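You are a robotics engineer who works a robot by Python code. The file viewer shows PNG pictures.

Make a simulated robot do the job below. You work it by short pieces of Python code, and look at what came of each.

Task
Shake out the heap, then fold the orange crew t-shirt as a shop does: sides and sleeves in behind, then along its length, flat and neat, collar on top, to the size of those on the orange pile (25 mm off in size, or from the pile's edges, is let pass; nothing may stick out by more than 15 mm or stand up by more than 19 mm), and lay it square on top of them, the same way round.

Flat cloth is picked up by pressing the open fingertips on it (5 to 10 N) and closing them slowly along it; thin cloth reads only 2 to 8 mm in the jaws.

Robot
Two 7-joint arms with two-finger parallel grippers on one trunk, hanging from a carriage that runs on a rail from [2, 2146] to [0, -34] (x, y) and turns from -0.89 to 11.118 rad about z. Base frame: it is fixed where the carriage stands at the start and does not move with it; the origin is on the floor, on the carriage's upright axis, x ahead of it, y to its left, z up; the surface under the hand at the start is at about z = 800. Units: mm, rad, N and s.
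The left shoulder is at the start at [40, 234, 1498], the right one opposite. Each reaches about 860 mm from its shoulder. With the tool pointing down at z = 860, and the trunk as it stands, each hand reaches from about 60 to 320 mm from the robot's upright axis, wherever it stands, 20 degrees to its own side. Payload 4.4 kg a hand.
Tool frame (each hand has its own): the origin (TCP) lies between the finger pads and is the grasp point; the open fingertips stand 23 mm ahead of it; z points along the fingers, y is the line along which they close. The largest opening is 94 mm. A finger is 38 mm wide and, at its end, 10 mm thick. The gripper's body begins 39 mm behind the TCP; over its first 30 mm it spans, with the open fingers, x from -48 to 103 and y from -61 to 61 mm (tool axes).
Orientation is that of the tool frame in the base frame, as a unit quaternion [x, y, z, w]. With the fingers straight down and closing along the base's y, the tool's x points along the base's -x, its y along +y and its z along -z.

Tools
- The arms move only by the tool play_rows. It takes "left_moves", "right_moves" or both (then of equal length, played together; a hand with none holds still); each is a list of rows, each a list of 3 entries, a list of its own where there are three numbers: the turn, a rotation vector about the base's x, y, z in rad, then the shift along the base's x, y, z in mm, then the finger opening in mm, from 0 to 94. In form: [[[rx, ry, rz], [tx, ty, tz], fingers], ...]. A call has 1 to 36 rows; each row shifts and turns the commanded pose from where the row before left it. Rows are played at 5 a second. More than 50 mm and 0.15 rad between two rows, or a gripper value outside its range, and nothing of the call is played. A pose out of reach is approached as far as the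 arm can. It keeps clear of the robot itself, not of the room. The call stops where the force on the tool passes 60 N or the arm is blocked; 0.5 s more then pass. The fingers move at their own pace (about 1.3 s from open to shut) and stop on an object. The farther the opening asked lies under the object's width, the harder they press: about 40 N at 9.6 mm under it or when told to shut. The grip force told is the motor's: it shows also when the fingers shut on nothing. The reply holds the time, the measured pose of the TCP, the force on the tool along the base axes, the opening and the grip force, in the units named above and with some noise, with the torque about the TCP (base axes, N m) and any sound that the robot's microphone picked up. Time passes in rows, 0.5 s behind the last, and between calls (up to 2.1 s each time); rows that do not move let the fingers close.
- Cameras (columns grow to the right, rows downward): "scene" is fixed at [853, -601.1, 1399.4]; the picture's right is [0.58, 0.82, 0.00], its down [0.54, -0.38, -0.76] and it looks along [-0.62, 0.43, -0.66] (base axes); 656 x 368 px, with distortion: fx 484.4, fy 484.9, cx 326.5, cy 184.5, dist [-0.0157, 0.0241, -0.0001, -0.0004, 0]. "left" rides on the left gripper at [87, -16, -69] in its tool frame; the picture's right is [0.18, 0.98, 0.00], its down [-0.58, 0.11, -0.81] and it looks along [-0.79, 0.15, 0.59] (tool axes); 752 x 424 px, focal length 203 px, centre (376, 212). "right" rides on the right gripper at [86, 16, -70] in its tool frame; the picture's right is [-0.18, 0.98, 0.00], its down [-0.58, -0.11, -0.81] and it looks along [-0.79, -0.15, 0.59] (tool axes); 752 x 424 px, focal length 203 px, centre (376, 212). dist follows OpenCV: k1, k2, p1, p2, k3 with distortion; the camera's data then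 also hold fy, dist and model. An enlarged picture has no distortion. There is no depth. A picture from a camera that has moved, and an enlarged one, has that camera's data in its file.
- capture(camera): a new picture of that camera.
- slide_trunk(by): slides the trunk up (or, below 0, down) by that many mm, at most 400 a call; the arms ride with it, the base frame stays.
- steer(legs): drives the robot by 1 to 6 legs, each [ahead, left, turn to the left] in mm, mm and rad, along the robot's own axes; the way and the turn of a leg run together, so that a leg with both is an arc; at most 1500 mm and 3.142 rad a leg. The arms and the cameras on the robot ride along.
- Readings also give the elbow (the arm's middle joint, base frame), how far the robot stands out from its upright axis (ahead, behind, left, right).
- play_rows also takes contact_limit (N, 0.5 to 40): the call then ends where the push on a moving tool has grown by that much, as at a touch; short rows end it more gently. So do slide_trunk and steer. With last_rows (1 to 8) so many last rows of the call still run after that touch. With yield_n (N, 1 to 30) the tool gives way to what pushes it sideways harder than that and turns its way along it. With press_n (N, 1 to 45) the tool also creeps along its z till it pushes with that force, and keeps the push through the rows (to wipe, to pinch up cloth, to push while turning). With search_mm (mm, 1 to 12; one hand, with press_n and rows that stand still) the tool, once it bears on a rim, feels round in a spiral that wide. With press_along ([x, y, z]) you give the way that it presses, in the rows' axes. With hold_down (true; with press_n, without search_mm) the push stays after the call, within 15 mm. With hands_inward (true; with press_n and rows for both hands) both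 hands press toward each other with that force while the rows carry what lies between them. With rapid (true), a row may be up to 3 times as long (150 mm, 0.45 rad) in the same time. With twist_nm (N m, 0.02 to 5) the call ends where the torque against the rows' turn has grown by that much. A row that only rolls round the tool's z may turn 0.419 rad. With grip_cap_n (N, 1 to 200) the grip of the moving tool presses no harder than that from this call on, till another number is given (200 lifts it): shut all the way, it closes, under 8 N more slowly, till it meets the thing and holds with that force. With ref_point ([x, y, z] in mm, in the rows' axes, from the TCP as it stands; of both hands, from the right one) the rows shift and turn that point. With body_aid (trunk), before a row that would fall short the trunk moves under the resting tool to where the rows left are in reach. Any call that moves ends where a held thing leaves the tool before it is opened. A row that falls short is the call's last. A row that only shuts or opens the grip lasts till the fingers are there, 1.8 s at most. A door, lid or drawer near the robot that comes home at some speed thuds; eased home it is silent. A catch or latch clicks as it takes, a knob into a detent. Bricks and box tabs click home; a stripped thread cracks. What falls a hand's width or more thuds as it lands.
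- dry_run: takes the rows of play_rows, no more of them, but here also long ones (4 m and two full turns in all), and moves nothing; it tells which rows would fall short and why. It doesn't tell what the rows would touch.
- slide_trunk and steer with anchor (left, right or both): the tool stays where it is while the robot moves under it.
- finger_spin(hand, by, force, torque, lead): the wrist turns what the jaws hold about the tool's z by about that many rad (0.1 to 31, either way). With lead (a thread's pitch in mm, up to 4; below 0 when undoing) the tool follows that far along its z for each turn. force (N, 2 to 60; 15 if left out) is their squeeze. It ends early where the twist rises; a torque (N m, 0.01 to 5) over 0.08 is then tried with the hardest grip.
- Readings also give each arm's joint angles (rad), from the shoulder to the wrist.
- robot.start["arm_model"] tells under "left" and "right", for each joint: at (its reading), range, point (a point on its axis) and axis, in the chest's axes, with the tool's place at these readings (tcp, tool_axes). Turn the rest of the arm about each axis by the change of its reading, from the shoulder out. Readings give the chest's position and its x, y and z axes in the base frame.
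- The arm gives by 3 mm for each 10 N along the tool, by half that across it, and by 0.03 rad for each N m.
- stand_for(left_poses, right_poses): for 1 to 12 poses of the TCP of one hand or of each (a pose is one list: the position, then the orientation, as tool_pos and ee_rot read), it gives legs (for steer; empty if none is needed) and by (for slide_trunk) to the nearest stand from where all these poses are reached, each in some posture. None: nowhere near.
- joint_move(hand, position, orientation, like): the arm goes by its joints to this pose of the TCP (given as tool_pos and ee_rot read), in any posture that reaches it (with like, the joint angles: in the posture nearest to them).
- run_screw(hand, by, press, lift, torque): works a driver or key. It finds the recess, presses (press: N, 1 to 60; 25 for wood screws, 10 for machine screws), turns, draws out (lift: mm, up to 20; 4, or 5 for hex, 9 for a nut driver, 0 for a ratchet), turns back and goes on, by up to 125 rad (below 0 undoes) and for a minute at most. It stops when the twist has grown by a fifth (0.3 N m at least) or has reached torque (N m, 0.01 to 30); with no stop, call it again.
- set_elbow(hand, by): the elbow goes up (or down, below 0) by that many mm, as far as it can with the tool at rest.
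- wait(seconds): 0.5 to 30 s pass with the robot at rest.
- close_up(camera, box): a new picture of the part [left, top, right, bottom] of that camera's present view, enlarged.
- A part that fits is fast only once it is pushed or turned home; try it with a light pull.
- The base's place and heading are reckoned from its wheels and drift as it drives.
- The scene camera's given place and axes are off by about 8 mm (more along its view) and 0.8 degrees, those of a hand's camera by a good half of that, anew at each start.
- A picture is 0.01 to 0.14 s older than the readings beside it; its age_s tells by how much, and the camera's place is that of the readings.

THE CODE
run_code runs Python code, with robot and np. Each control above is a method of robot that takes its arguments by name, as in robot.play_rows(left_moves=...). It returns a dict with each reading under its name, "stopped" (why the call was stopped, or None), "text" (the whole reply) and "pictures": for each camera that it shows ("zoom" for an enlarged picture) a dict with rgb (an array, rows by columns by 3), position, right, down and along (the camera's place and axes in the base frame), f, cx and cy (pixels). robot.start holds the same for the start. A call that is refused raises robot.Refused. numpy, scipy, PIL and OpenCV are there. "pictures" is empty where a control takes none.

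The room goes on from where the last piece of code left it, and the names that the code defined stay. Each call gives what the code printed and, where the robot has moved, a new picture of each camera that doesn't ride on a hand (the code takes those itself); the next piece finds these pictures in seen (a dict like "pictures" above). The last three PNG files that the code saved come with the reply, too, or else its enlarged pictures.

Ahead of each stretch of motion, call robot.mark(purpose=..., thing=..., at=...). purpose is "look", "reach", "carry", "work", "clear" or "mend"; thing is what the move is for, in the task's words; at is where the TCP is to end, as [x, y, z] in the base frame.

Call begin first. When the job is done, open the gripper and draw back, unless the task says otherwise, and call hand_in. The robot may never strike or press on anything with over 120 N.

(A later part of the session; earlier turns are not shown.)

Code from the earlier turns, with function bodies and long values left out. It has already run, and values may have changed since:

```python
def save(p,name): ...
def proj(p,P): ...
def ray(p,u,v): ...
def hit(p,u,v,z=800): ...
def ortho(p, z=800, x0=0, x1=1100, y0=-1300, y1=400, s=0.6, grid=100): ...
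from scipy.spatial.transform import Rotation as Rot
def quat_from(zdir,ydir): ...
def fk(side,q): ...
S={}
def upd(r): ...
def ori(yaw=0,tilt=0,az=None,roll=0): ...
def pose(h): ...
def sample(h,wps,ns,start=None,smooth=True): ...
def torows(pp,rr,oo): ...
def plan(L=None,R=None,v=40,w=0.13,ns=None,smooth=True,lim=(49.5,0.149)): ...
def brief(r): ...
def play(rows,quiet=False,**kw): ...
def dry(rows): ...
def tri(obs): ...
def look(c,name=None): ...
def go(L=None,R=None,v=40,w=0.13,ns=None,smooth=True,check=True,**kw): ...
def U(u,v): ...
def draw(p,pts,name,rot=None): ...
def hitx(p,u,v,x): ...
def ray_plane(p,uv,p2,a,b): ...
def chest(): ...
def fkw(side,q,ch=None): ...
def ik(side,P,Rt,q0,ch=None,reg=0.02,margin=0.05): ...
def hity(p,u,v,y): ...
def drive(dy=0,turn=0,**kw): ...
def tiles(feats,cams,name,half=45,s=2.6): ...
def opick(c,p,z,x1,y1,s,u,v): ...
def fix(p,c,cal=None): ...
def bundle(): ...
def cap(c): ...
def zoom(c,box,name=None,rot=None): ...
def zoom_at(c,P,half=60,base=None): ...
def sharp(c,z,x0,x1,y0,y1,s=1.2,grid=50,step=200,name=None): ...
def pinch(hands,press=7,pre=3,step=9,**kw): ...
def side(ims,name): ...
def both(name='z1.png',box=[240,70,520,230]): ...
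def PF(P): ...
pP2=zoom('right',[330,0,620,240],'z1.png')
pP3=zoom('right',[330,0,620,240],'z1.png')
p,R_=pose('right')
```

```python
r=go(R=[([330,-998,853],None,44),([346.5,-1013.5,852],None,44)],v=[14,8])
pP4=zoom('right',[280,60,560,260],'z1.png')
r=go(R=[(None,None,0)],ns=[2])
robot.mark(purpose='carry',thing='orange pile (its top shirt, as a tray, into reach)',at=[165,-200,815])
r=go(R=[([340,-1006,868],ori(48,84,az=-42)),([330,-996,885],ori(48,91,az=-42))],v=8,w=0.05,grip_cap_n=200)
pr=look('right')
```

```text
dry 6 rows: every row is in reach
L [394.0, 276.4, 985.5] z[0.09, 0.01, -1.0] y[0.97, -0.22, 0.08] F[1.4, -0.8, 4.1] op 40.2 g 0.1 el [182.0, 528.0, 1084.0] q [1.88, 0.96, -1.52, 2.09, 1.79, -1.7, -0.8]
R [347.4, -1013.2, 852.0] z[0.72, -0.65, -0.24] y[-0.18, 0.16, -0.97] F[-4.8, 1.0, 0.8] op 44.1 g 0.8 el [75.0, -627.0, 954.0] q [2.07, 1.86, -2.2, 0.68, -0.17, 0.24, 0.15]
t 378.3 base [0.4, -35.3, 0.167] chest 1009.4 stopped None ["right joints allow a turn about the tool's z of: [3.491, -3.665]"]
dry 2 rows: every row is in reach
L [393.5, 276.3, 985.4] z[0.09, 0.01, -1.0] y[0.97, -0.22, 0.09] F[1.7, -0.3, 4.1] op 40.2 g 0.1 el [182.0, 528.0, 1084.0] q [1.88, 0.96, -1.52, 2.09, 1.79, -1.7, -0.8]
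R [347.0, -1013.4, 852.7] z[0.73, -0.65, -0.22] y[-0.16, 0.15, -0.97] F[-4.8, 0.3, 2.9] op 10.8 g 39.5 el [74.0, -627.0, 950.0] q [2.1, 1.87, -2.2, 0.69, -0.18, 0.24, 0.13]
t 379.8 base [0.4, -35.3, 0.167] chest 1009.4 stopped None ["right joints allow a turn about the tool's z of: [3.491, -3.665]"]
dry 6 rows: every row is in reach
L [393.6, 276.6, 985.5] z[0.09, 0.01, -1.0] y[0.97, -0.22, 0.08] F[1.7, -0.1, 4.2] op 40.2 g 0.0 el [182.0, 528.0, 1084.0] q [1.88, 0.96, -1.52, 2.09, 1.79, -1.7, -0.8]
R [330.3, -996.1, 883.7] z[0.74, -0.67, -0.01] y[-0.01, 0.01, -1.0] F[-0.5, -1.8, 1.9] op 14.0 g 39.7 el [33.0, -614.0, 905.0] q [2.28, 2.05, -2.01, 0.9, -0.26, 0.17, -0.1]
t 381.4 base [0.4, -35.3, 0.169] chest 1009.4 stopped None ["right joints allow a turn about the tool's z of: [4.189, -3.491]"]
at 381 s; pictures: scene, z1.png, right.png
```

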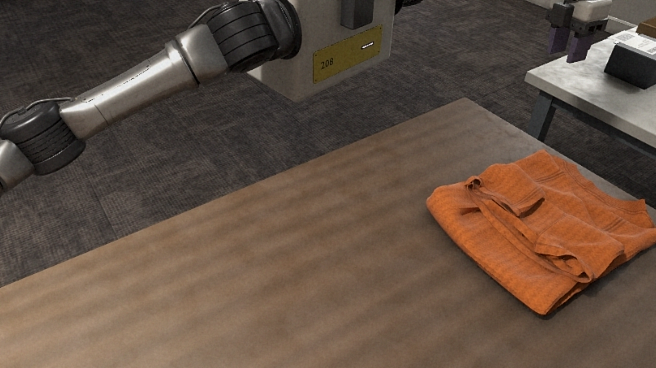

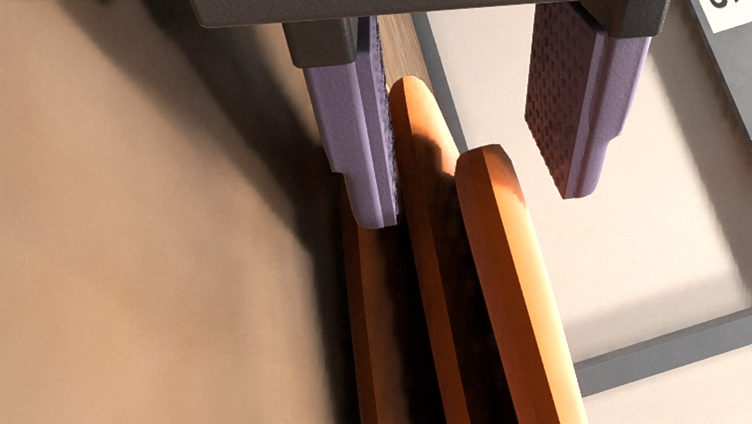

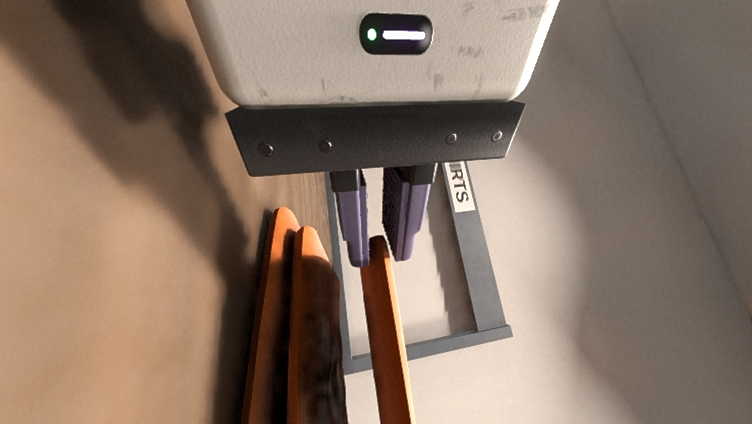

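```python
r=go(R=[([300,-940,898],None),([175,-721,898],ori(55,91,az=-35))],v=[15,25],w=0.05)
r=drive(turn=-1.02,anchor='right')
pr=look('right');pl=look('left')
```

```text
dry 16 rows: every row is in reach
L [393.5, 276.6, 985.4] z[0.09, 0.01, -1.0] y[0.97, -0.22, 0.08] F[-0.5, -1.7, 0.7] op 40.2 g 0.1 el [182.0, 528.0, 1084.0] q [1.88, 0.96, -1.53, 2.09, 1.8, -1.7, -0.8]
R [174.7, -720.9, 898.5] z[0.82, -0.57, 0.02] y[0.02, -0.01, -1.0] F[-2.5, -1.8, -1.5] op 14.3 g 40.2 el [-78.0, -547.0, 1188.0] q [0.79, 2.44, -2.05, 2.15, 1.96, 1.17, -1.68]
t 389.1 base [0.4, -35.3, 0.169] chest 1008.8 stopped None ["right joints allow a turn about the tool's z of: [4.712, -1.571]"]
L [469.3, -200.9, 985.3] z[0.05, -0.07, -1.0] y[0.33, -0.94, 0.09] F[-1.0, -1.4, 1.0] op 40.2 g 0.0 el [570.0, 112.0, 1084.0] q [1.88, 0.96, -1.53, 2.09, 1.79, -1.69, -0.8]
R [181.8, -719.4, 897.8] z[0.82, -0.57, 0.02] y[0.02, -0.01, -1.0] F[-0.5, -1.5, -3.5] op 14.3 g 40.4 el [-270.0, -559.0, 913.0] q [1.01, 1.08, -1.18, 1.86, 2.76, 0.49, -3.03]
t 397.6 base [0.8, -30.1, -0.843] chest 1009.6 stopped None []
at 398 s; pictures: scene, right.png, left.png
```

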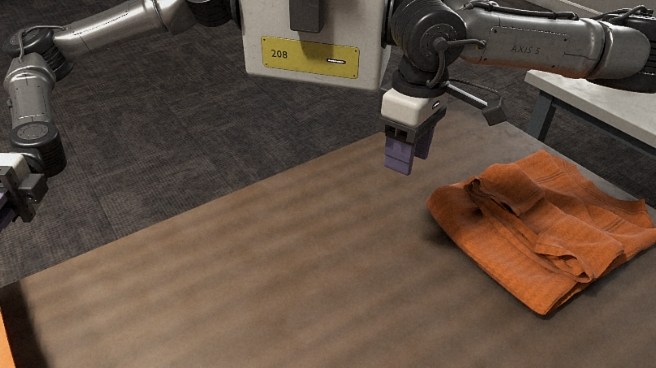

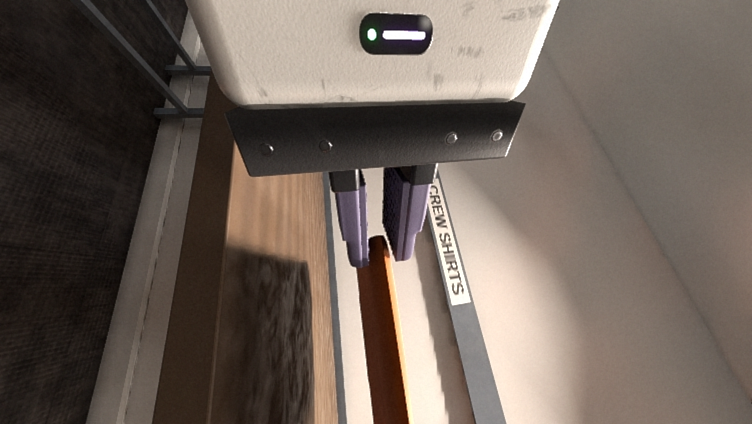

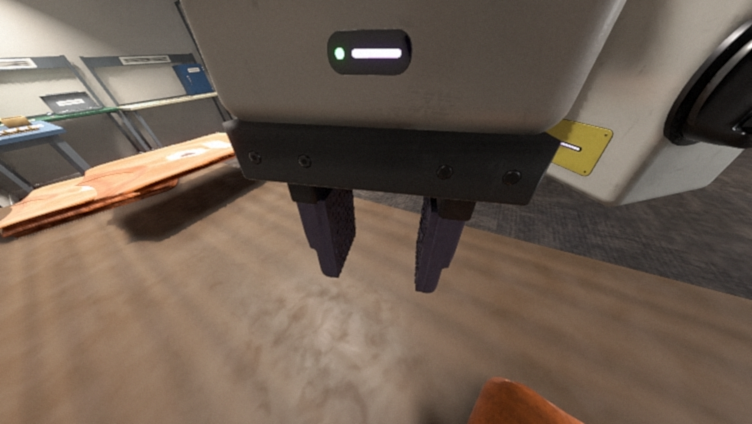

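```python
r=go(L=[([640,-320,960],ori(-180,15,az=-30),50)])
r=upd(robot.slide_trunk(by=110)); brief(r)
r=drive(520)
pl=look('left')
sharp('scene',pose('right')[0][2]+6,100,600,-560,-100,s=1.6,name='oscene.png')
```

```text
dry 6 rows: every row is in reach
L [640.1, -320.4, 960.4] z[0.22, -0.13, -0.97] y[-0.02, -0.99, 0.12] F[-2.4, -1.0, 1.8] op 48.3 g 0.0 el [566.0, 21.0, 1069.0] q [1.77, 0.72, -1.59, 1.42, 1.48, -1.57, -1.61]
R [182.0, -719.8, 897.3] z[0.82, -0.57, 0.02] y[0.02, -0.01, -1.0] F[0.0, -1.1, -3.6] op 14.3 g 40.0 el [-270.0, -558.0, 913.0] q [1.01, 1.08, -1.18, 1.86, 2.76, 0.49, -3.02]
t 399.3 base [0.8, -30.1, -0.843] chest 1009.8 stopped None ["left joints allow a turn about the tool's z of: [1.396, -4.538]"]
L [640.1, -319.2, 1068.9] z[0.23, -0.12, -0.97] y[-0.01, -0.99, 0.12] F[1.1, -0.8, 1.3] op 48.3 g 0.2 el [566.0, 23.0, 1181.0] q [1.78, 0.73, -1.61, 1.42, 1.49, -1.56, -1.61]
R [181.8, -719.3, 1006.6] z[0.82, -0.57, 0.02] y[0.02, -0.01, -1.0] F[0.3, -3.7, -2.0] op 14.3 g 39.8 el [-270.0, -559.0, 1025.0] q [1.02, 1.09, -1.2, 1.86, 2.75, 0.49, -3.01]
t 401.1 base [0.8, -30.0, -0.843] chest 1118.9 stopped None []
L [640.4, 199.0, 1069.9] z[0.23, -0.12, -0.97] y[-0.01, -0.99, 0.12] F[-1.0, -1.4, 2.7] op 48.3 g 0.0 el [566.0, 541.0, 1182.0] q [1.78, 0.72, -1.61, 1.42, 1.49, -1.56, -1.61]
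R [182.1, -200.7, 1007.3] z[0.82, -0.57, 0.02] y[0.02, -0.01, -1.0] F[-0.4, -1.5, -4.1] op 14.3 g 39.8 el [-270.0, -40.0, 1024.9] q [1.03, 1.09, -1.2, 1.86, 2.75, 0.49, -3.01]
t 404.8 base [1.5, 489.4, -0.849] chest 1119.0 stopped None []
at 405 s; pictures: scene, left.png, oscene.png
```

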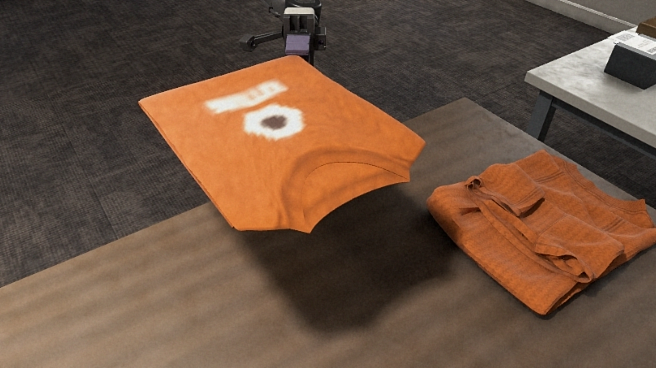

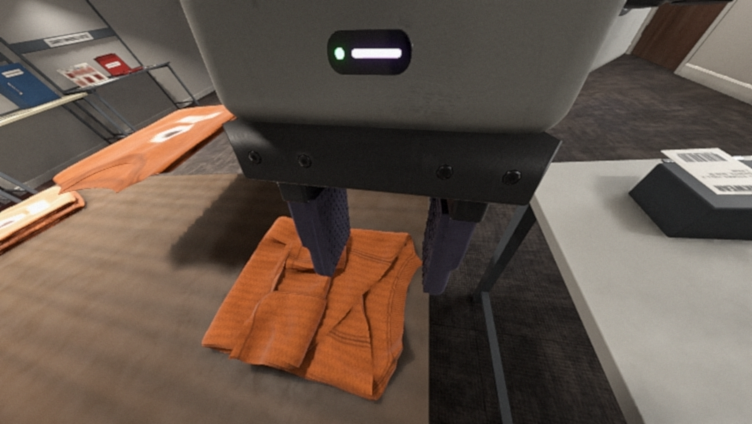

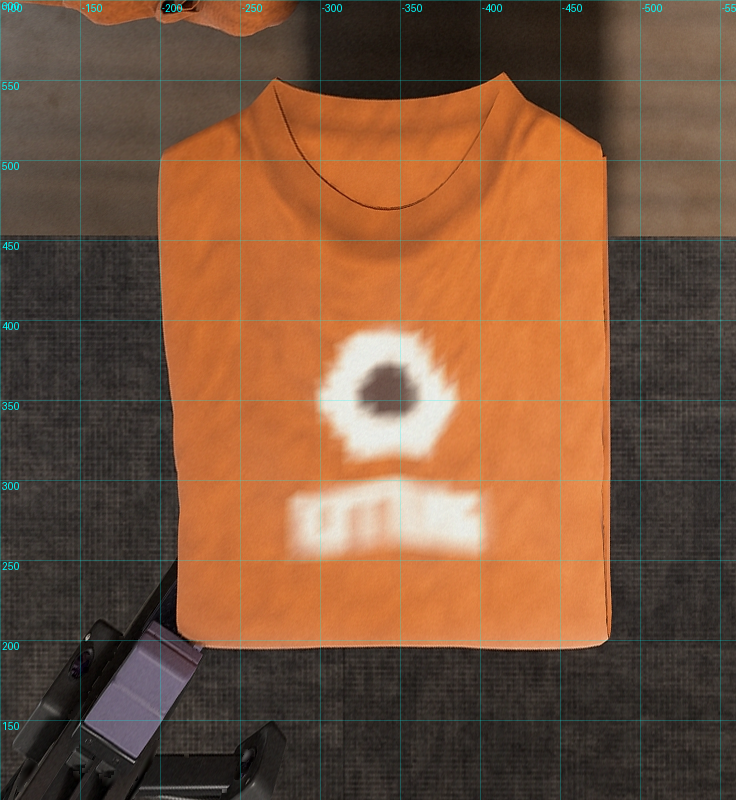

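```python
r=go(R=[([160,-188,830],None),([160,-188,811],ori(55,90,az=-35))],v=[30,8])
r=go(R=[([160,-188,805],None)],v=2,contact_limit=6)
robot.mark(purpose='clear',thing='orange pile (its top shirt)',at=[120,-160,810])
r=go(R=[(None,None,44),([122,-161,808],None,44)],ns=[3,3],smooth=False)
```

```text
dry 9 rows: every row is in reach
L [640.6, 199.2, 1070.0] z[0.23, -0.12, -0.97] y[-0.01, -0.99, 0.12] F[-1.1, -1.5, 2.3] op 48.3 g 0.0 el [566.0, 541.0, 1182.0] q [1.78, 0.72, -1.61, 1.42, 1.49, -1.56, -1.61]
R [160.2, -187.0, 811.0] z[0.82, -0.57, 0.01] y[0.01, -0.0, -1.0] F[0.5, -2.2, -0.3] op 14.3 g 39.7 el [-258.0, -11.0, 945.0] q [0.71, 0.96, -1.25, 1.6, 1.93, 0.57, -2.35]
t 407.1 base [1.6, 489.5, -0.849] chest 1119.5 stopped None ["right joints allow a turn about the tool's z of: [6.283, -0.698]"]
dry 4 rows: every row is in reach
L [640.6, 199.3, 1069.9] z[0.23, -0.12, -0.97] y[-0.01, -0.99, 0.12] F[-1.3, -1.6, 2.5] op 48.3 g 0.1 el [566.0, 541.0, 1182.0] q [1.78, 0.72, -1.61, 1.42, 1.49, -1.56, -1.61]
R [160.4, -187.9, 807.5] z[0.82, -0.57, 0.01] y[0.01, -0.01, -1.0] F[0.6, -2.2, 0.1] op 14.3 g 39.7 el [-257.0, -10.0, 943.0] q [0.7, 0.96, -1.25, 1.59, 1.91, 0.57, -2.33]
t 408.5 base [1.6, 489.5, -0.849] chest 1119.4 stopped stopped in row 4 (right hand): the force on the tool changed by as much as was asked; the commanded pose now lies on the row's line, as far along as the tool got ["right joints allow a turn about the tool's z of: [6.283, -0.698]", "stopped in row 4 (right hand): the force on the tool changed by as much as was asked; the commanded pose now lies on the row's line, as far along as the tool got"]
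dry 6 rows: every row is in reach
L [640.3, 199.4, 1069.9] z[0.23, -0.12, -0.97] y[-0.01, -0.99, 0.12] F[-0.9, -0.5, 2.5] op 48.3 g 0.1 el [566.0, 541.0, 1182.0] q [1.78, 0.72, -1.61, 1.42, 1.49, -1.56, -1.61]
R [121.6, -161.6, 807.7] z[0.82, -0.57, -0.0] y[0.0, 0.0, -1.0] F[0.3, -3.3, -3.5] op 44.4 g 0.1 el [-294.0, -3.0, 957.0] q [0.64, 1.06, -1.25, 1.72, 1.93, 0.63, -2.36]
t 410.6 base [1.6, 489.5, -0.849] chest 1119.4 stopped None ["right joints allow a turn about the tool's z of: [6.283, -0.698]"]
at 411 s; pictures: scene
```

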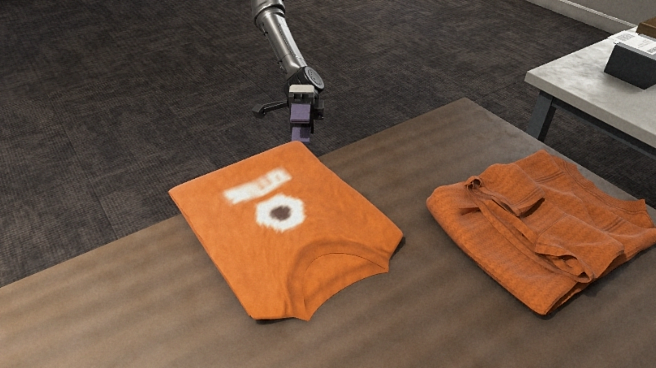

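```python
q0=np.array(S['right_joint angles'])
qt,e1,e2=ik('right',np.array([480,180,900.]),ori(-6,6,az=-96),np.array([1.4,-0.2,-1.55,1.0,1.1,-1.6,0.4]))
print(qt,e1,e2)
for t in np.linspace(0,1,11):
    p,R_,pts=fkw('right',q0+(qt-q0)*t); print(round(t,2),p,R_.as_matrix()[:,2],R_.as_matrix()[:,0],pts[3])
sharp('scene',817,100,600,-560,-100,s=1.6,name='oscene.png')
sharp('left',810,420,760,-200,260,s=1.8,step=170,name='oleft.png')
```

```text
[ 1.38 -0.21 -1.44  1.02  1.23 -1.66  0.46] 0.0020387568734343167 1.1269328198658036e-05
0.0 [ 121.75 -162.26  808.78] [ 0.82 -0.57  0.  ] [-0.57 -0.82 -0.  ] [-294.42   -2.83  957.04]
0.1 [ 195.42 -130.1   797.45] [ 0.92 -0.38 -0.08] [-0.39 -0.88 -0.26] [-248.77  -10.53  938.31]
0.2 [262.47 -91.43 791.24] [ 0.97 -0.18 -0.17] [-0.24 -0.84 -0.48] [-199.34  -15.6   926.99]
0.3 [320.82 -48.94 789.2 ] [ 0.96  0.02 -0.27] [-0.17 -0.73 -0.66] [-147.56  -17.28  923.19]
0.4 [369.33  -5.52 790.68] [ 0.9   0.18 -0.4 ] [-0.22 -0.6  -0.77] [-94.86 -14.84 926.68]
0.5 [407.79  36.07 795.54] [ 0.79  0.3  -0.54] [-0.35 -0.49 -0.79] [-42.69  -7.68 936.95]
0.6 [436.75  73.69 804.27] [ 0.65  0.35 -0.68] [-0.54 -0.42 -0.73] [  7.6    4.69 953.22]
0.7 [457.29 106.18 817.88] [ 0.48  0.33 -0.81] [-0.74 -0.35 -0.58] [ 54.73  22.58 974.45]
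0.8 [470.67 133.6  837.67] [ 0.31  0.24 -0.92] [-0.89 -0.26 -0.37] [ 97.56  46.13 999.44]
0.9 [478.01 157.36 864.84] [ 0.14  0.09 -0.99] [-0.98 -0.11 -0.15] [ 135.14   75.24 1026.8 ]
1.0 [480. 180. 900.] [-0.01 -0.1  -0.99] [-0.99  0.1  -0.  ] [ 166.72  109.64 1055.09]
at 411 s; pictures: oscene.png, oleft.png
```

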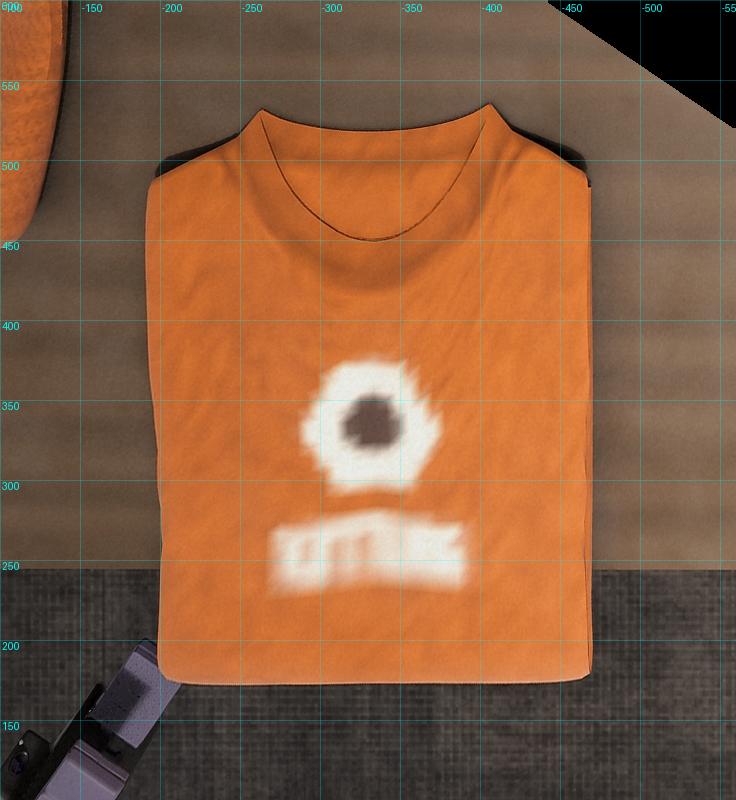

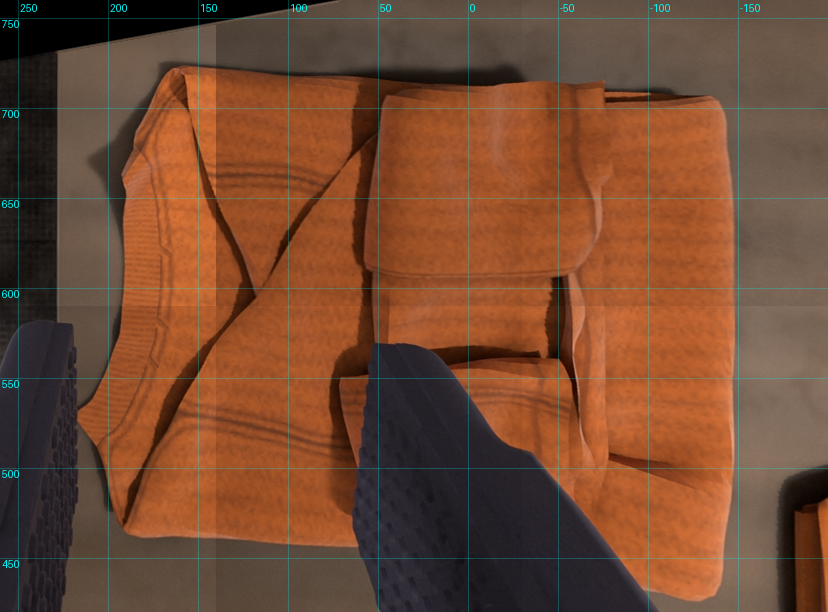

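```python
import inspect
print({k:v for k,v in S.items() if k not in ('text','pictures')})
look('scene')
```

```text
{'stopped': None, 'clock': 410.6, 'left_tool_pos': [640.3, 199.4, 1069.9], 'left_ee_rot': [0.991, 0.0, 0.115, 0.063], 'left_force': [-0.9, -0.5, 2.5], 'left_wrist_torque': [0.09, -0.18, 0.32], 'left_opening': 48.3, 'left_grasp_force': 0.1, 'left_joint angles': [1.784, 0.724, -1.611, 1.421, 1.487, -1.56, -1.606], 'left_elbow': [566.0, 541.0, 1182.0], 'right_tool_pos': [121.6, -161.6, 807.7], 'right_ee_rot': [-0.326, 0.628, -0.627, 0.327], 'right_force': [0.3, -3.3, -3.5], 'right_wrist_torque': [-0.46, -0.53, -0.13], 'right_opening': 44.4, 'right_grasp_force': 0.1, 'right_joint angles': [0.639, 1.058, -1.253, 1.724, 1.93, 0.627, -2.358], 'right_elbow': [-294.0, -3.0, 957.0], 'trunk travel left (down, up)': [-257.0, 513.0], 'robot x, y, heading': [1.6, 489.5, -0.849], 'stands out': [690.0, 90.0, 530.0, 620.0], 'chest position': [0.3, 488.3, 1119.4], 'chest axes': [[0.6622, -0.7493, -0.0001], [0.7493, 0.6622, -0.0001], [0.0002, 0.0, 1.0]], 'arm_model': {'left': {'at': [0.56479, 0.0932, -1.20567, 1.60518, 0.56287, -1.71758, 1.23168], 'range': [[-1.15192, 2.96706], [-0.40143, 2.56563], [-2.56563, 2.56563], [0.03491, 2.51327], [-2.86234, 2.86234], [-2.00713, 2.00713], [-3.00197, 3.00197]], 'point': [[40.0, 161.4, 0.0], [40.0, 234.3, 0.0], [99.9, 244.8, -94.5], [250.5, 240.1, -311.3], [301.8, 144.9, -322.2], [374.8, -61.5, -289.8], [374.8, -61.5, -344.8]], 'axis': [[0.0, -1.0, 0.0], [0.8447, 0.0, 0.5352], [-0.5329, -0.0931, 0.841], [-0.7712, -0.3555, -0.528], [-0.3297, 0.9327, -0.1464], [-0.9428, -0.3333, -0.0001], [-0.0002, 0.0001, 1.0]], 'slides': [False, False, False, False, False, False, False], 'tcp': [374.8, -61.6, -451.8], 'tool_axes': [[-1.0, -0.0007, -0.0002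], [-0.0007, 1.0, -0.0001], [0.0002, -0.0001, -1.0]]}, 'right': {'at': [0.17558, 1.22592, -0.56392, 2.08811, 1.08542, -1.43344, 0.67841], 'range': [[-1.15192, 2.96706], [-0.40143, 2.56563], [-2.56563, 2.56563], [0.03491, 2.51327], [-2.86234, 2.86234], [-2.00713, 2.00713], [-3.00197, 3.00197]], 'point': [[40.0, -161.4, 0.0], [40.0, -234.4, 0.0], [46.6, -340.1, -37.4], [90.9, -581.1, -135.5], [187.0, -539.1, -164.3], [357.5, -401.3, -194.7], [357.5, -401.3, -249.7]], 'axis': [[0.0, -1.0, 0.0], [-0.9846, 0.0, -0.1747], [0.0591, -0.9411, -0.3329], [0.3873, -0.2858, 0.8765], [0.7704, 0.6225, -0.1375], [0.6286, -0.7777, 0.0009], [0.0001, -0.001, -1.0]], 'slides': [False, False, False, False, False, False, False], 'tcp': [357.5, -401.5, -356.7], 'tool_axes': [[-1.0, -0.0013, -0.0001], [-0.0013, 1.0, -0.001], [0.0001, -0.001, -1.0]]}}, "left joints allow a turn about the tool's z of": [1.396, -4.538], "right joints allow a turn about the tool's z of": [6.283, -0.698], 'left_mean force': [1.87, -0.33, 4.01], 'right_mean force': [-4.18, 0.12, 2.68], 'left hand out of reach, approached as far as the arm can': 'row 7 (row 7: joint 4 at its end (1 is at the shoulder); short by 11.0 mm and 0.07 rad)', 'stopped in row 6 (right hand)': "the force on the tool changed by as much as was asked; the commanded pose now lies on the row's line, as far along as the tool got", 'cut short': 'leg 1', 'stopped in row 4 (right hand)': "the force on the tool changed by as much as was asked; the commanded pose now lies on the row's line, as far along as the tool got"}
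at 411 s; pictures: scene.png
```

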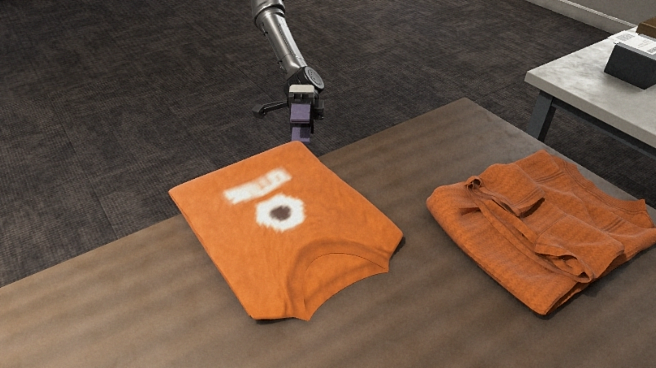

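```python
zoom('scene',[410,130,656,330],'z1.png')
sharp('scene',805,400,780,-220,260,s=2,name='z2.png')
p=look('left')
```

```text
at 411 s; pictures: z1.png, z2.png, left.png
```

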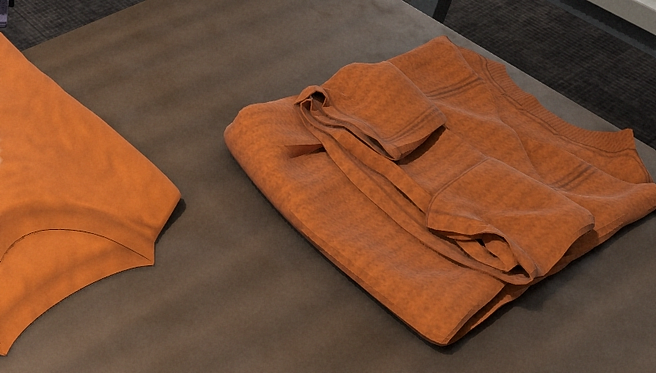

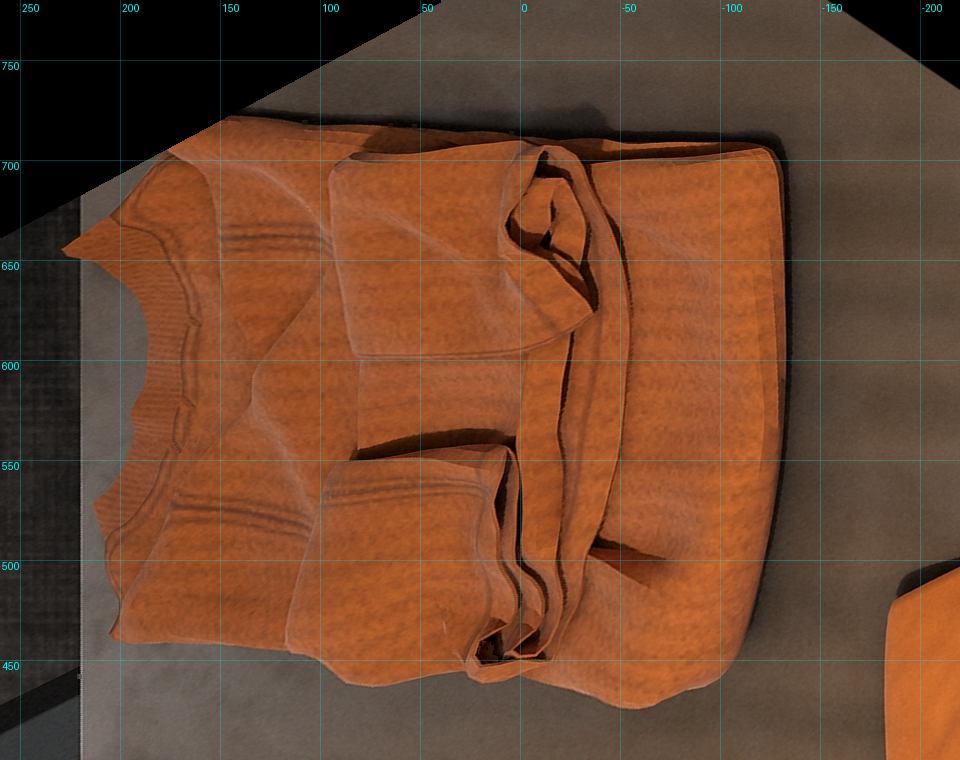

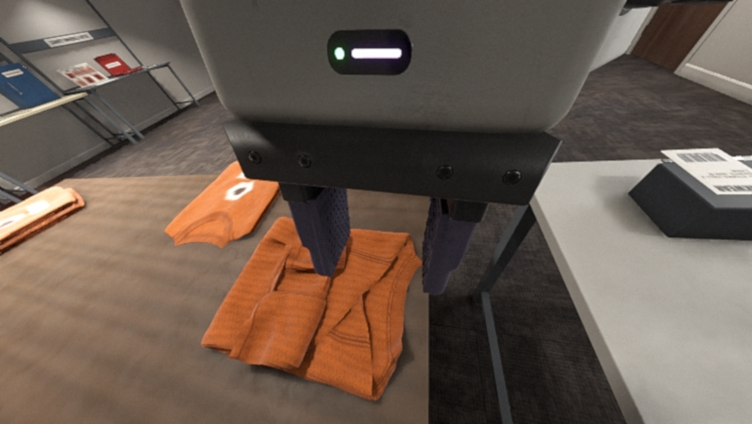

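```python
q0=np.array(S['right_joint angles']); 
q1,e1,e2=ik('right',np.array([482,182,905.]),ori(-6,6,az=-96),np.array([1.38,-0.21,-1.44,1.02,1.23,-1.66,0.46]))
print(q1.round(2),e1,e2)
WP=[]
for s in np.linspace(0,1,7):
    q=q0+(q1-q0)*s; p,R_,pts=fkw('right',q)
    print(round(s,2),p.round(),R_.as_matrix()[:,2].round(2),R_.as_matrix()[:,0].round(2),pts[3].round(),pts[5].round())
    WP.append((p,R_))
zs=[None,930,985,1000,985,950,905]
RW=[]
for i in range(1,7):
    p=WP[i][0].copy(); p[2]=zs[i]
    RW.append((p,WP[i][1],52))
RW[0]=(np.array([125,-150,930.]),WP[1][1],52)
RW[-1]=(np.array([482,182,905.]),ori(-6,6,az=-96),52)
pl,Rl=pose('left')
LW=[(pl+(np.array([700,160,905.])-pl)*s,Rot.from_rotvec((ori(-186,6,az=-96)*Rl.inv()).as_rotvec()*s)*Rl,52) for s in [0.02,0.08,0.2,0.45,0.75,1]]
rows=plan(LW,RW); d=dry(rows)
```

```text
[ 1.39 -0.22 -1.44  1.01  1.23 -1.67  0.46] 0.00040839606739379454 2.303625104832259e-06
0.0 [ 122. -162.  809.] [ 0.82 -0.57  0.  ] [-0.57 -0.82 -0.  ] [-294.   -3.  957.] [-11. -69. 808.]
0.17 [ 242. -105.  793.] [ 0.96 -0.25 -0.13] [-0.28 -0.87 -0.41] [-216.  -14.  930.] [ 86. -65. 815.]
0.33 [340. -35. 791.] [ 0.95  0.07 -0.31] [-0.18 -0.69 -0.7 ] [-129.  -17.  924.] [186. -47. 841.]
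0.5 [410.  36. 798.] [ 0.79  0.3  -0.53] [-0.35 -0.49 -0.79] [-41.  -8. 938.] [282. -12. 885.]
0.67 [454.  96. 816.] [ 0.54  0.34 -0.77] [-0.67 -0.37 -0.64] [ 42.  17. 968.] [367.  41. 941.]
0.83 [476. 143. 850.] [ 0.25  0.19 -0.95] [-0.93 -0.22 -0.29] [ 113.   57. 1011.] [ 435.  112. 1004.]
1.0 [482. 182. 905.] [-0.01 -0.1  -0.99] [-0.99  0.1  -0.  ] [ 169.  112. 1058.] [ 484.  199. 1066.]
dry 29 rows: every row is in reach
at 411 s; pictures: scene
```

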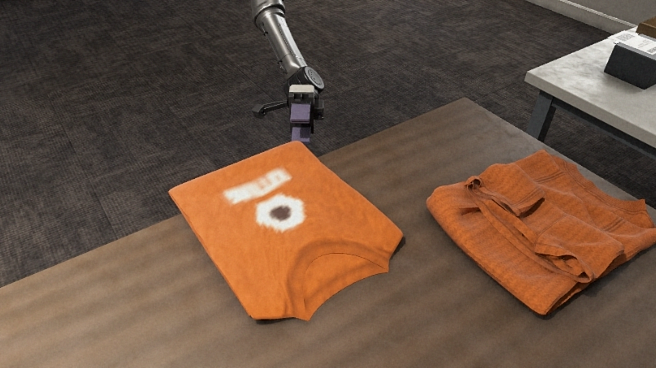

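```python
robot.mark(purpose='reach',thing='orange crew t-shirt, shoulders',at=[482,182,829])
r=play(rows)
pl_=look('left'); pr_=look('right')
both('z1.png',box=[220,40,540,260])
```

```text
L [700.3, 160.2, 904.7] z[-0.01, -0.1, -0.99] y[-0.11, -0.99, 0.1] F[0.5, -1.5, 1.8] op 51.4 g 0.0 el [546.0, 463.0, 1094.0] q [1.49, 0.52, -1.59, 0.84, 1.6, -1.4, -2.08]
R [482.6, 182.7, 905.5] z[-0.01, -0.1, -0.99] y[0.1, 0.99, -0.1] F[-1.4, 0.5, -0.4] op 50.4 g 0.1 el [183.0, 134.0, 1173.0] q [1.77, -0.3, -2.11, 1.0, 1.98, -1.24, 0.44]
t 417.1 base [1.5, 489.5, -0.849] chest 1120.0 stopped None ["left joints allow a turn about the tool's z of: [0.873, -5.061]", "right joints allow a turn about the tool's z of: [2.618, -3.491]"]
at 417 s; pictures: scene, left.png, right.png, z1.png
```

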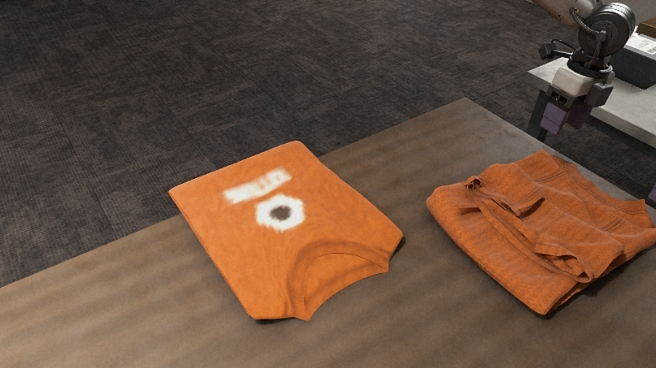

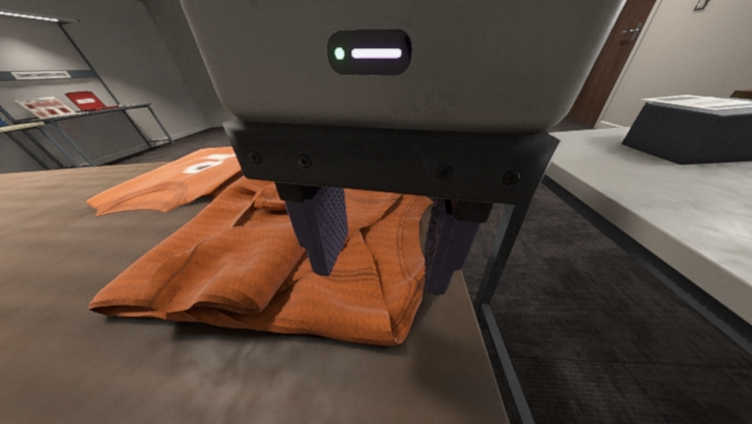

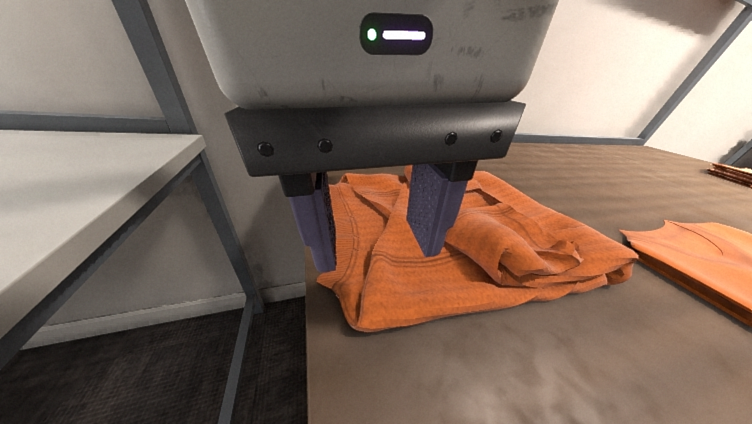

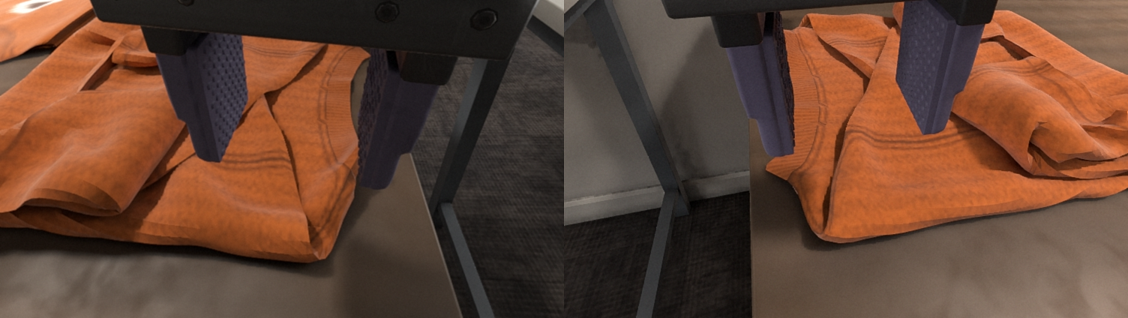

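```python
a=sharp('left',808,620,760,90,240,s=4,grid=20,step=80)
b=sharp('right',808,430,570,90,240,s=4,grid=20,step=80)
side([a,b],'z1.png')
print(hit(pl_,*U(401,343),806), hit(pr_,*U(356,331),806), hit(pr_,*U(318,281),806))
```

```text
[720.56 165.88 806.  ] [469.05 191.49 806.  ] [520.46 216.54 806.  ]
at 417 s; pictures: z1.png
```

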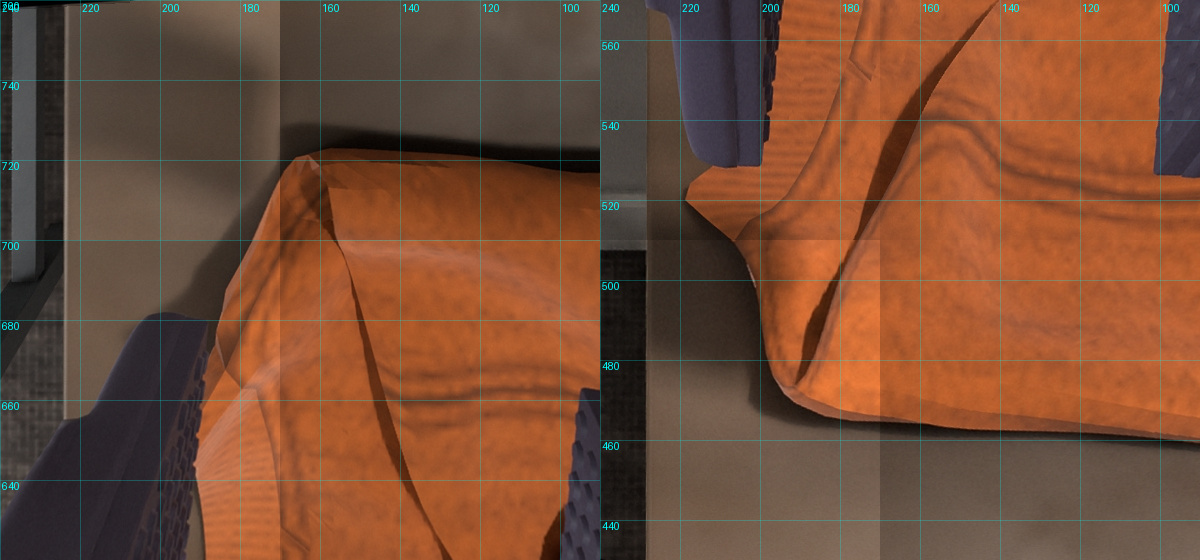

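```python
robot.mark(purpose='reach',thing='orange crew t-shirt, shoulders',at=[489,185,827])
r=go(L=[((699,162,850),ori(-187,6,az=-97),54),((699,162,830),None,54)],R=[((489,185,850),ori(-7,6,az=-97),54),((489,185,830),None,54)],v=[30,12])
both('z1.png',box=[220,40,540,260])
```

```text
dry 4 rows: every row is in reach
L [699.2, 161.6, 830.7] z[-0.01, -0.11, -0.99] y[-0.12, -0.99, 0.11] F[-0.6, 0.2, 1.1] op 54.2 g 0.0 el [537.0, 454.0, 1056.0] q [1.39, 0.48, -1.61, 0.76, 1.61, -1.28, -2.14]
R [488.9, 184.6, 829.5] z[-0.01, -0.1, -0.99] y[0.12, 0.99, -0.1] F[-4.5, 0.7, -0.8] op 53.5 g 0.2 el [189.0, 140.0, 1100.0] q [1.56, -0.32, -2.05, 0.88, 1.78, -1.24, 0.45]
t 418.5 base [1.6, 489.5, -0.849] chest 1119.4 stopped None ["left joints allow a turn about the tool's z of: [0.698, -5.061]", "right joints allow a turn about the tool's z of: [2.618, -3.316]"]
at 419 s; pictures: scene, z1.png
```

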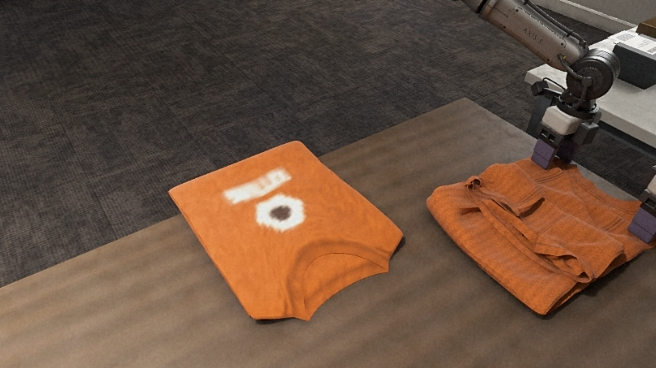

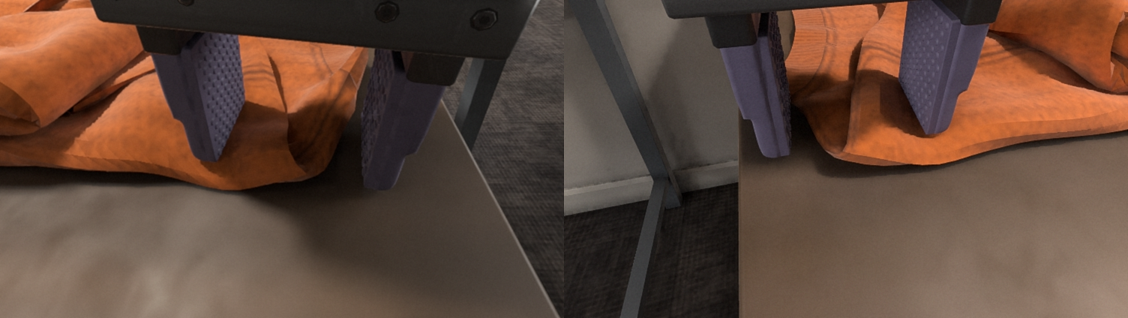

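```python
r=pinch(['left','right'],press=7,pre=2,press_along=[0,0,-1])
both('z1.png',box=[220,40,540,260])
```

```text
L [700.7, 159.7, 829.3] z[-0.02, -0.11, -0.99] y[-0.12, -0.99, 0.11] F[-0.5, -1.1, 6.9] op 4.2 g 40.4 el [535.0, 452.0, 1054.0] q [1.38, 0.47, -1.59, 0.74, 1.6, -1.29, -2.15]
R [490.6, 183.5, 827.0] z[-0.01, -0.11, -0.99] y[0.12, 0.99, -0.11] F[-3.2, 1.8, 6.5] op 6.3 g 9.1 el [190.0, 141.0, 1096.0] q [1.55, -0.32, -2.05, 0.87, 1.77, -1.25, 0.46]
t 428.3 base [1.6, 489.5, -0.849] chest 1119.4 stopped None ["left joints allow a turn about the tool's z of: [0.698, -5.061]", "right joints allow a turn about the tool's z of: [2.618, -3.316]"]
at 428 s; pictures: scene, z1.png
```

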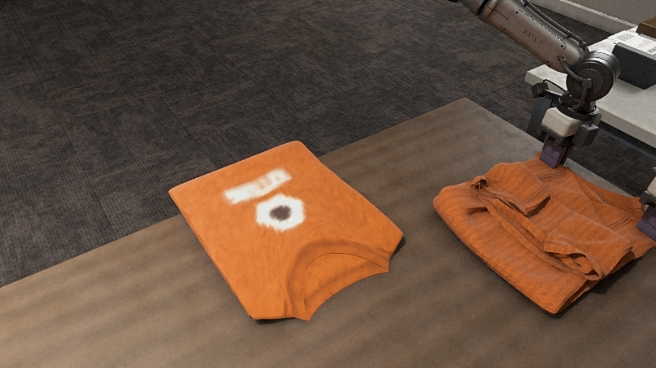

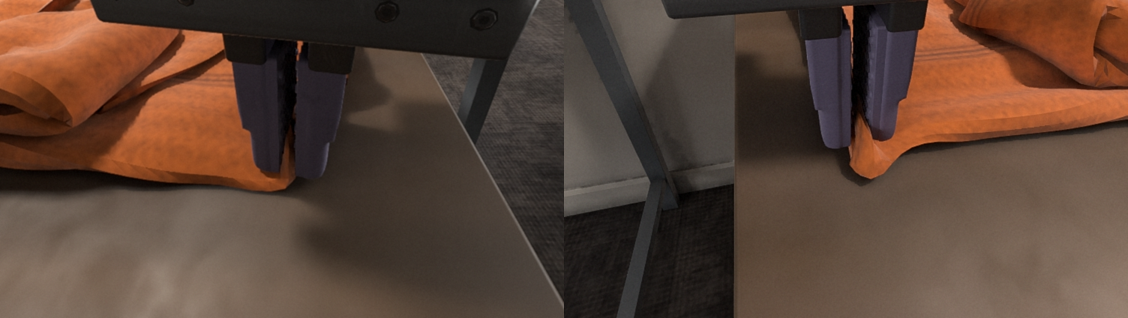

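```python
HS=105.7
def pair(c,psi,tau=0,op=0,hs=None):
    hs=hs or HS
    c=np.array(c,float); e=np.array([np.cos(np.radians(psi)),np.sin(np.radians(psi)),0])
    return (c+hs*e,ori(psi-180,tau,az=psi-90),op),(c-hs*e,ori(psi,tau,az=psi-90),op)
def gop(wps,**kw):
    P=[pair(*w) for w in wps]
    return go(L=[p[0] for p in P],R=[p[1] for p in P],**kw)
robot.mark(purpose='carry',thing='orange crew t-shirt',at=[490,183,1490])
r=gop([((595.5,172,870),-6.6,7),((595.5,175,960),-6.6,10)],v=[15,25],grip_cap_n=200)
look('left');look('right')
zoom('scene',[410,60,656,330],'z1.png')
```

```text
dry 7 rows: every row is in reach
L [698.6, 164.7, 956.6] z[-0.02, -0.17, -0.99] y[-0.11, -0.98, 0.17] F[-0.1, -1.7, 0.6] op 4.2 g 40.9 el [555.0, 484.0, 1116.0] q [1.56, 0.58, -1.56, 0.94, 1.64, -1.42, -2.06]
R [488.6, 188.3, 955.8] z[-0.02, -0.17, -0.99] y[0.11, 0.98, -0.17] F[-2.1, -0.4, -2.6] op 4.9 g 3.9 el [182.0, 134.0, 1179.0] q [1.78, -0.29, -1.94, 0.99, 1.83, -1.41, 0.49]
t 430.2 base [1.6, 489.5, -0.849] chest 1118.8 stopped None ["left joints allow a turn about the tool's z of: [0.873, -5.061]", "right joints allow a turn about the tool's z of: [2.618, -3.491]"]
at 431 s; pictures: scene, left.png, right.png, z1.png
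```

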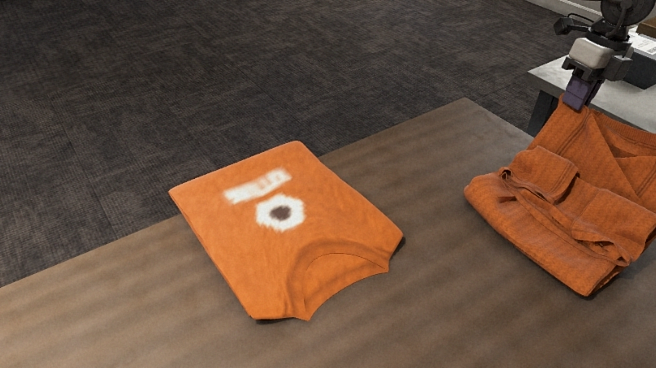

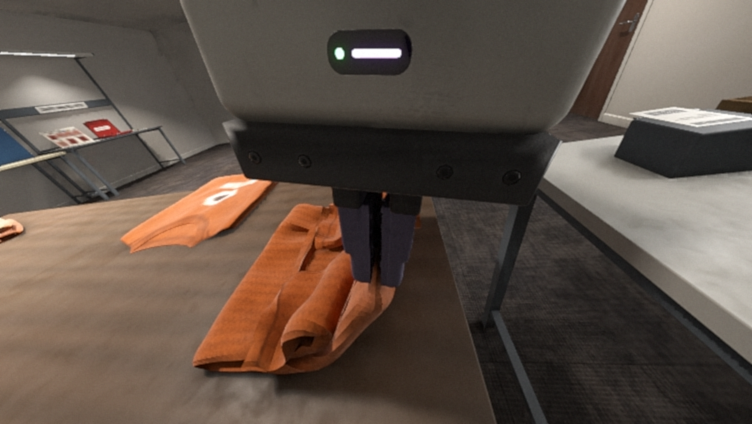

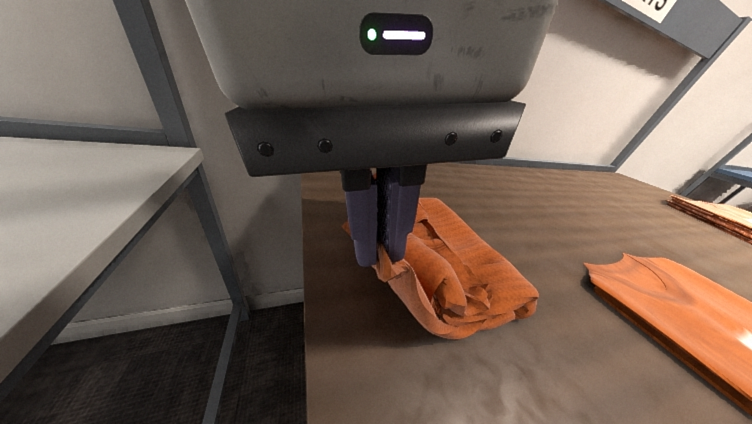

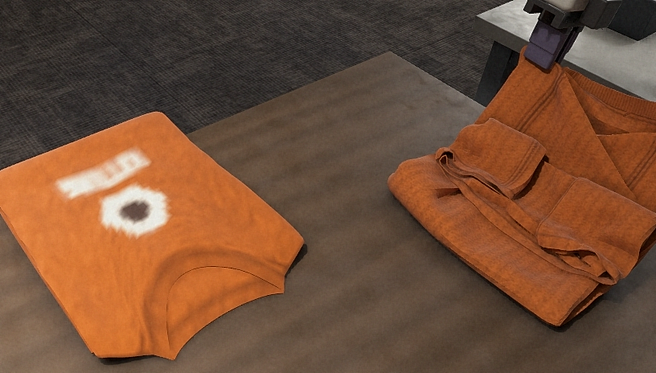

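```python
r=upd(robot.slide_trunk(by=380)); brief(r)
look('left');look('right')
zoom('scene',[380,0,656,300],'z1.png')
```

```text
L [698.7, 164.8, 1336.1] z[-0.02, -0.17, -0.99] y[-0.11, -0.98, 0.17] F[-0.4, 0.7, 0.7] op 4.2 g 40.6 el [555.0, 484.0, 1496.0] q [1.56, 0.58, -1.56, 0.94, 1.63, -1.42, -2.06]
R [488.8, 188.6, 1335.0] z[-0.02, -0.17, -0.99] y[0.11, 0.98, -0.17] F[-1.9, 0.7, -3.5] op 4.9 g 4.1 el [182.0, 136.0, 1562.0] q [1.78, -0.3, -1.96, 0.99, 1.84, -1.4, 0.49]
t 435.6 base [1.6, 489.5, -0.849] chest 1498.8 stopped None []
at 437 s; pictures: scene, left.png, right.png, z1.png
```

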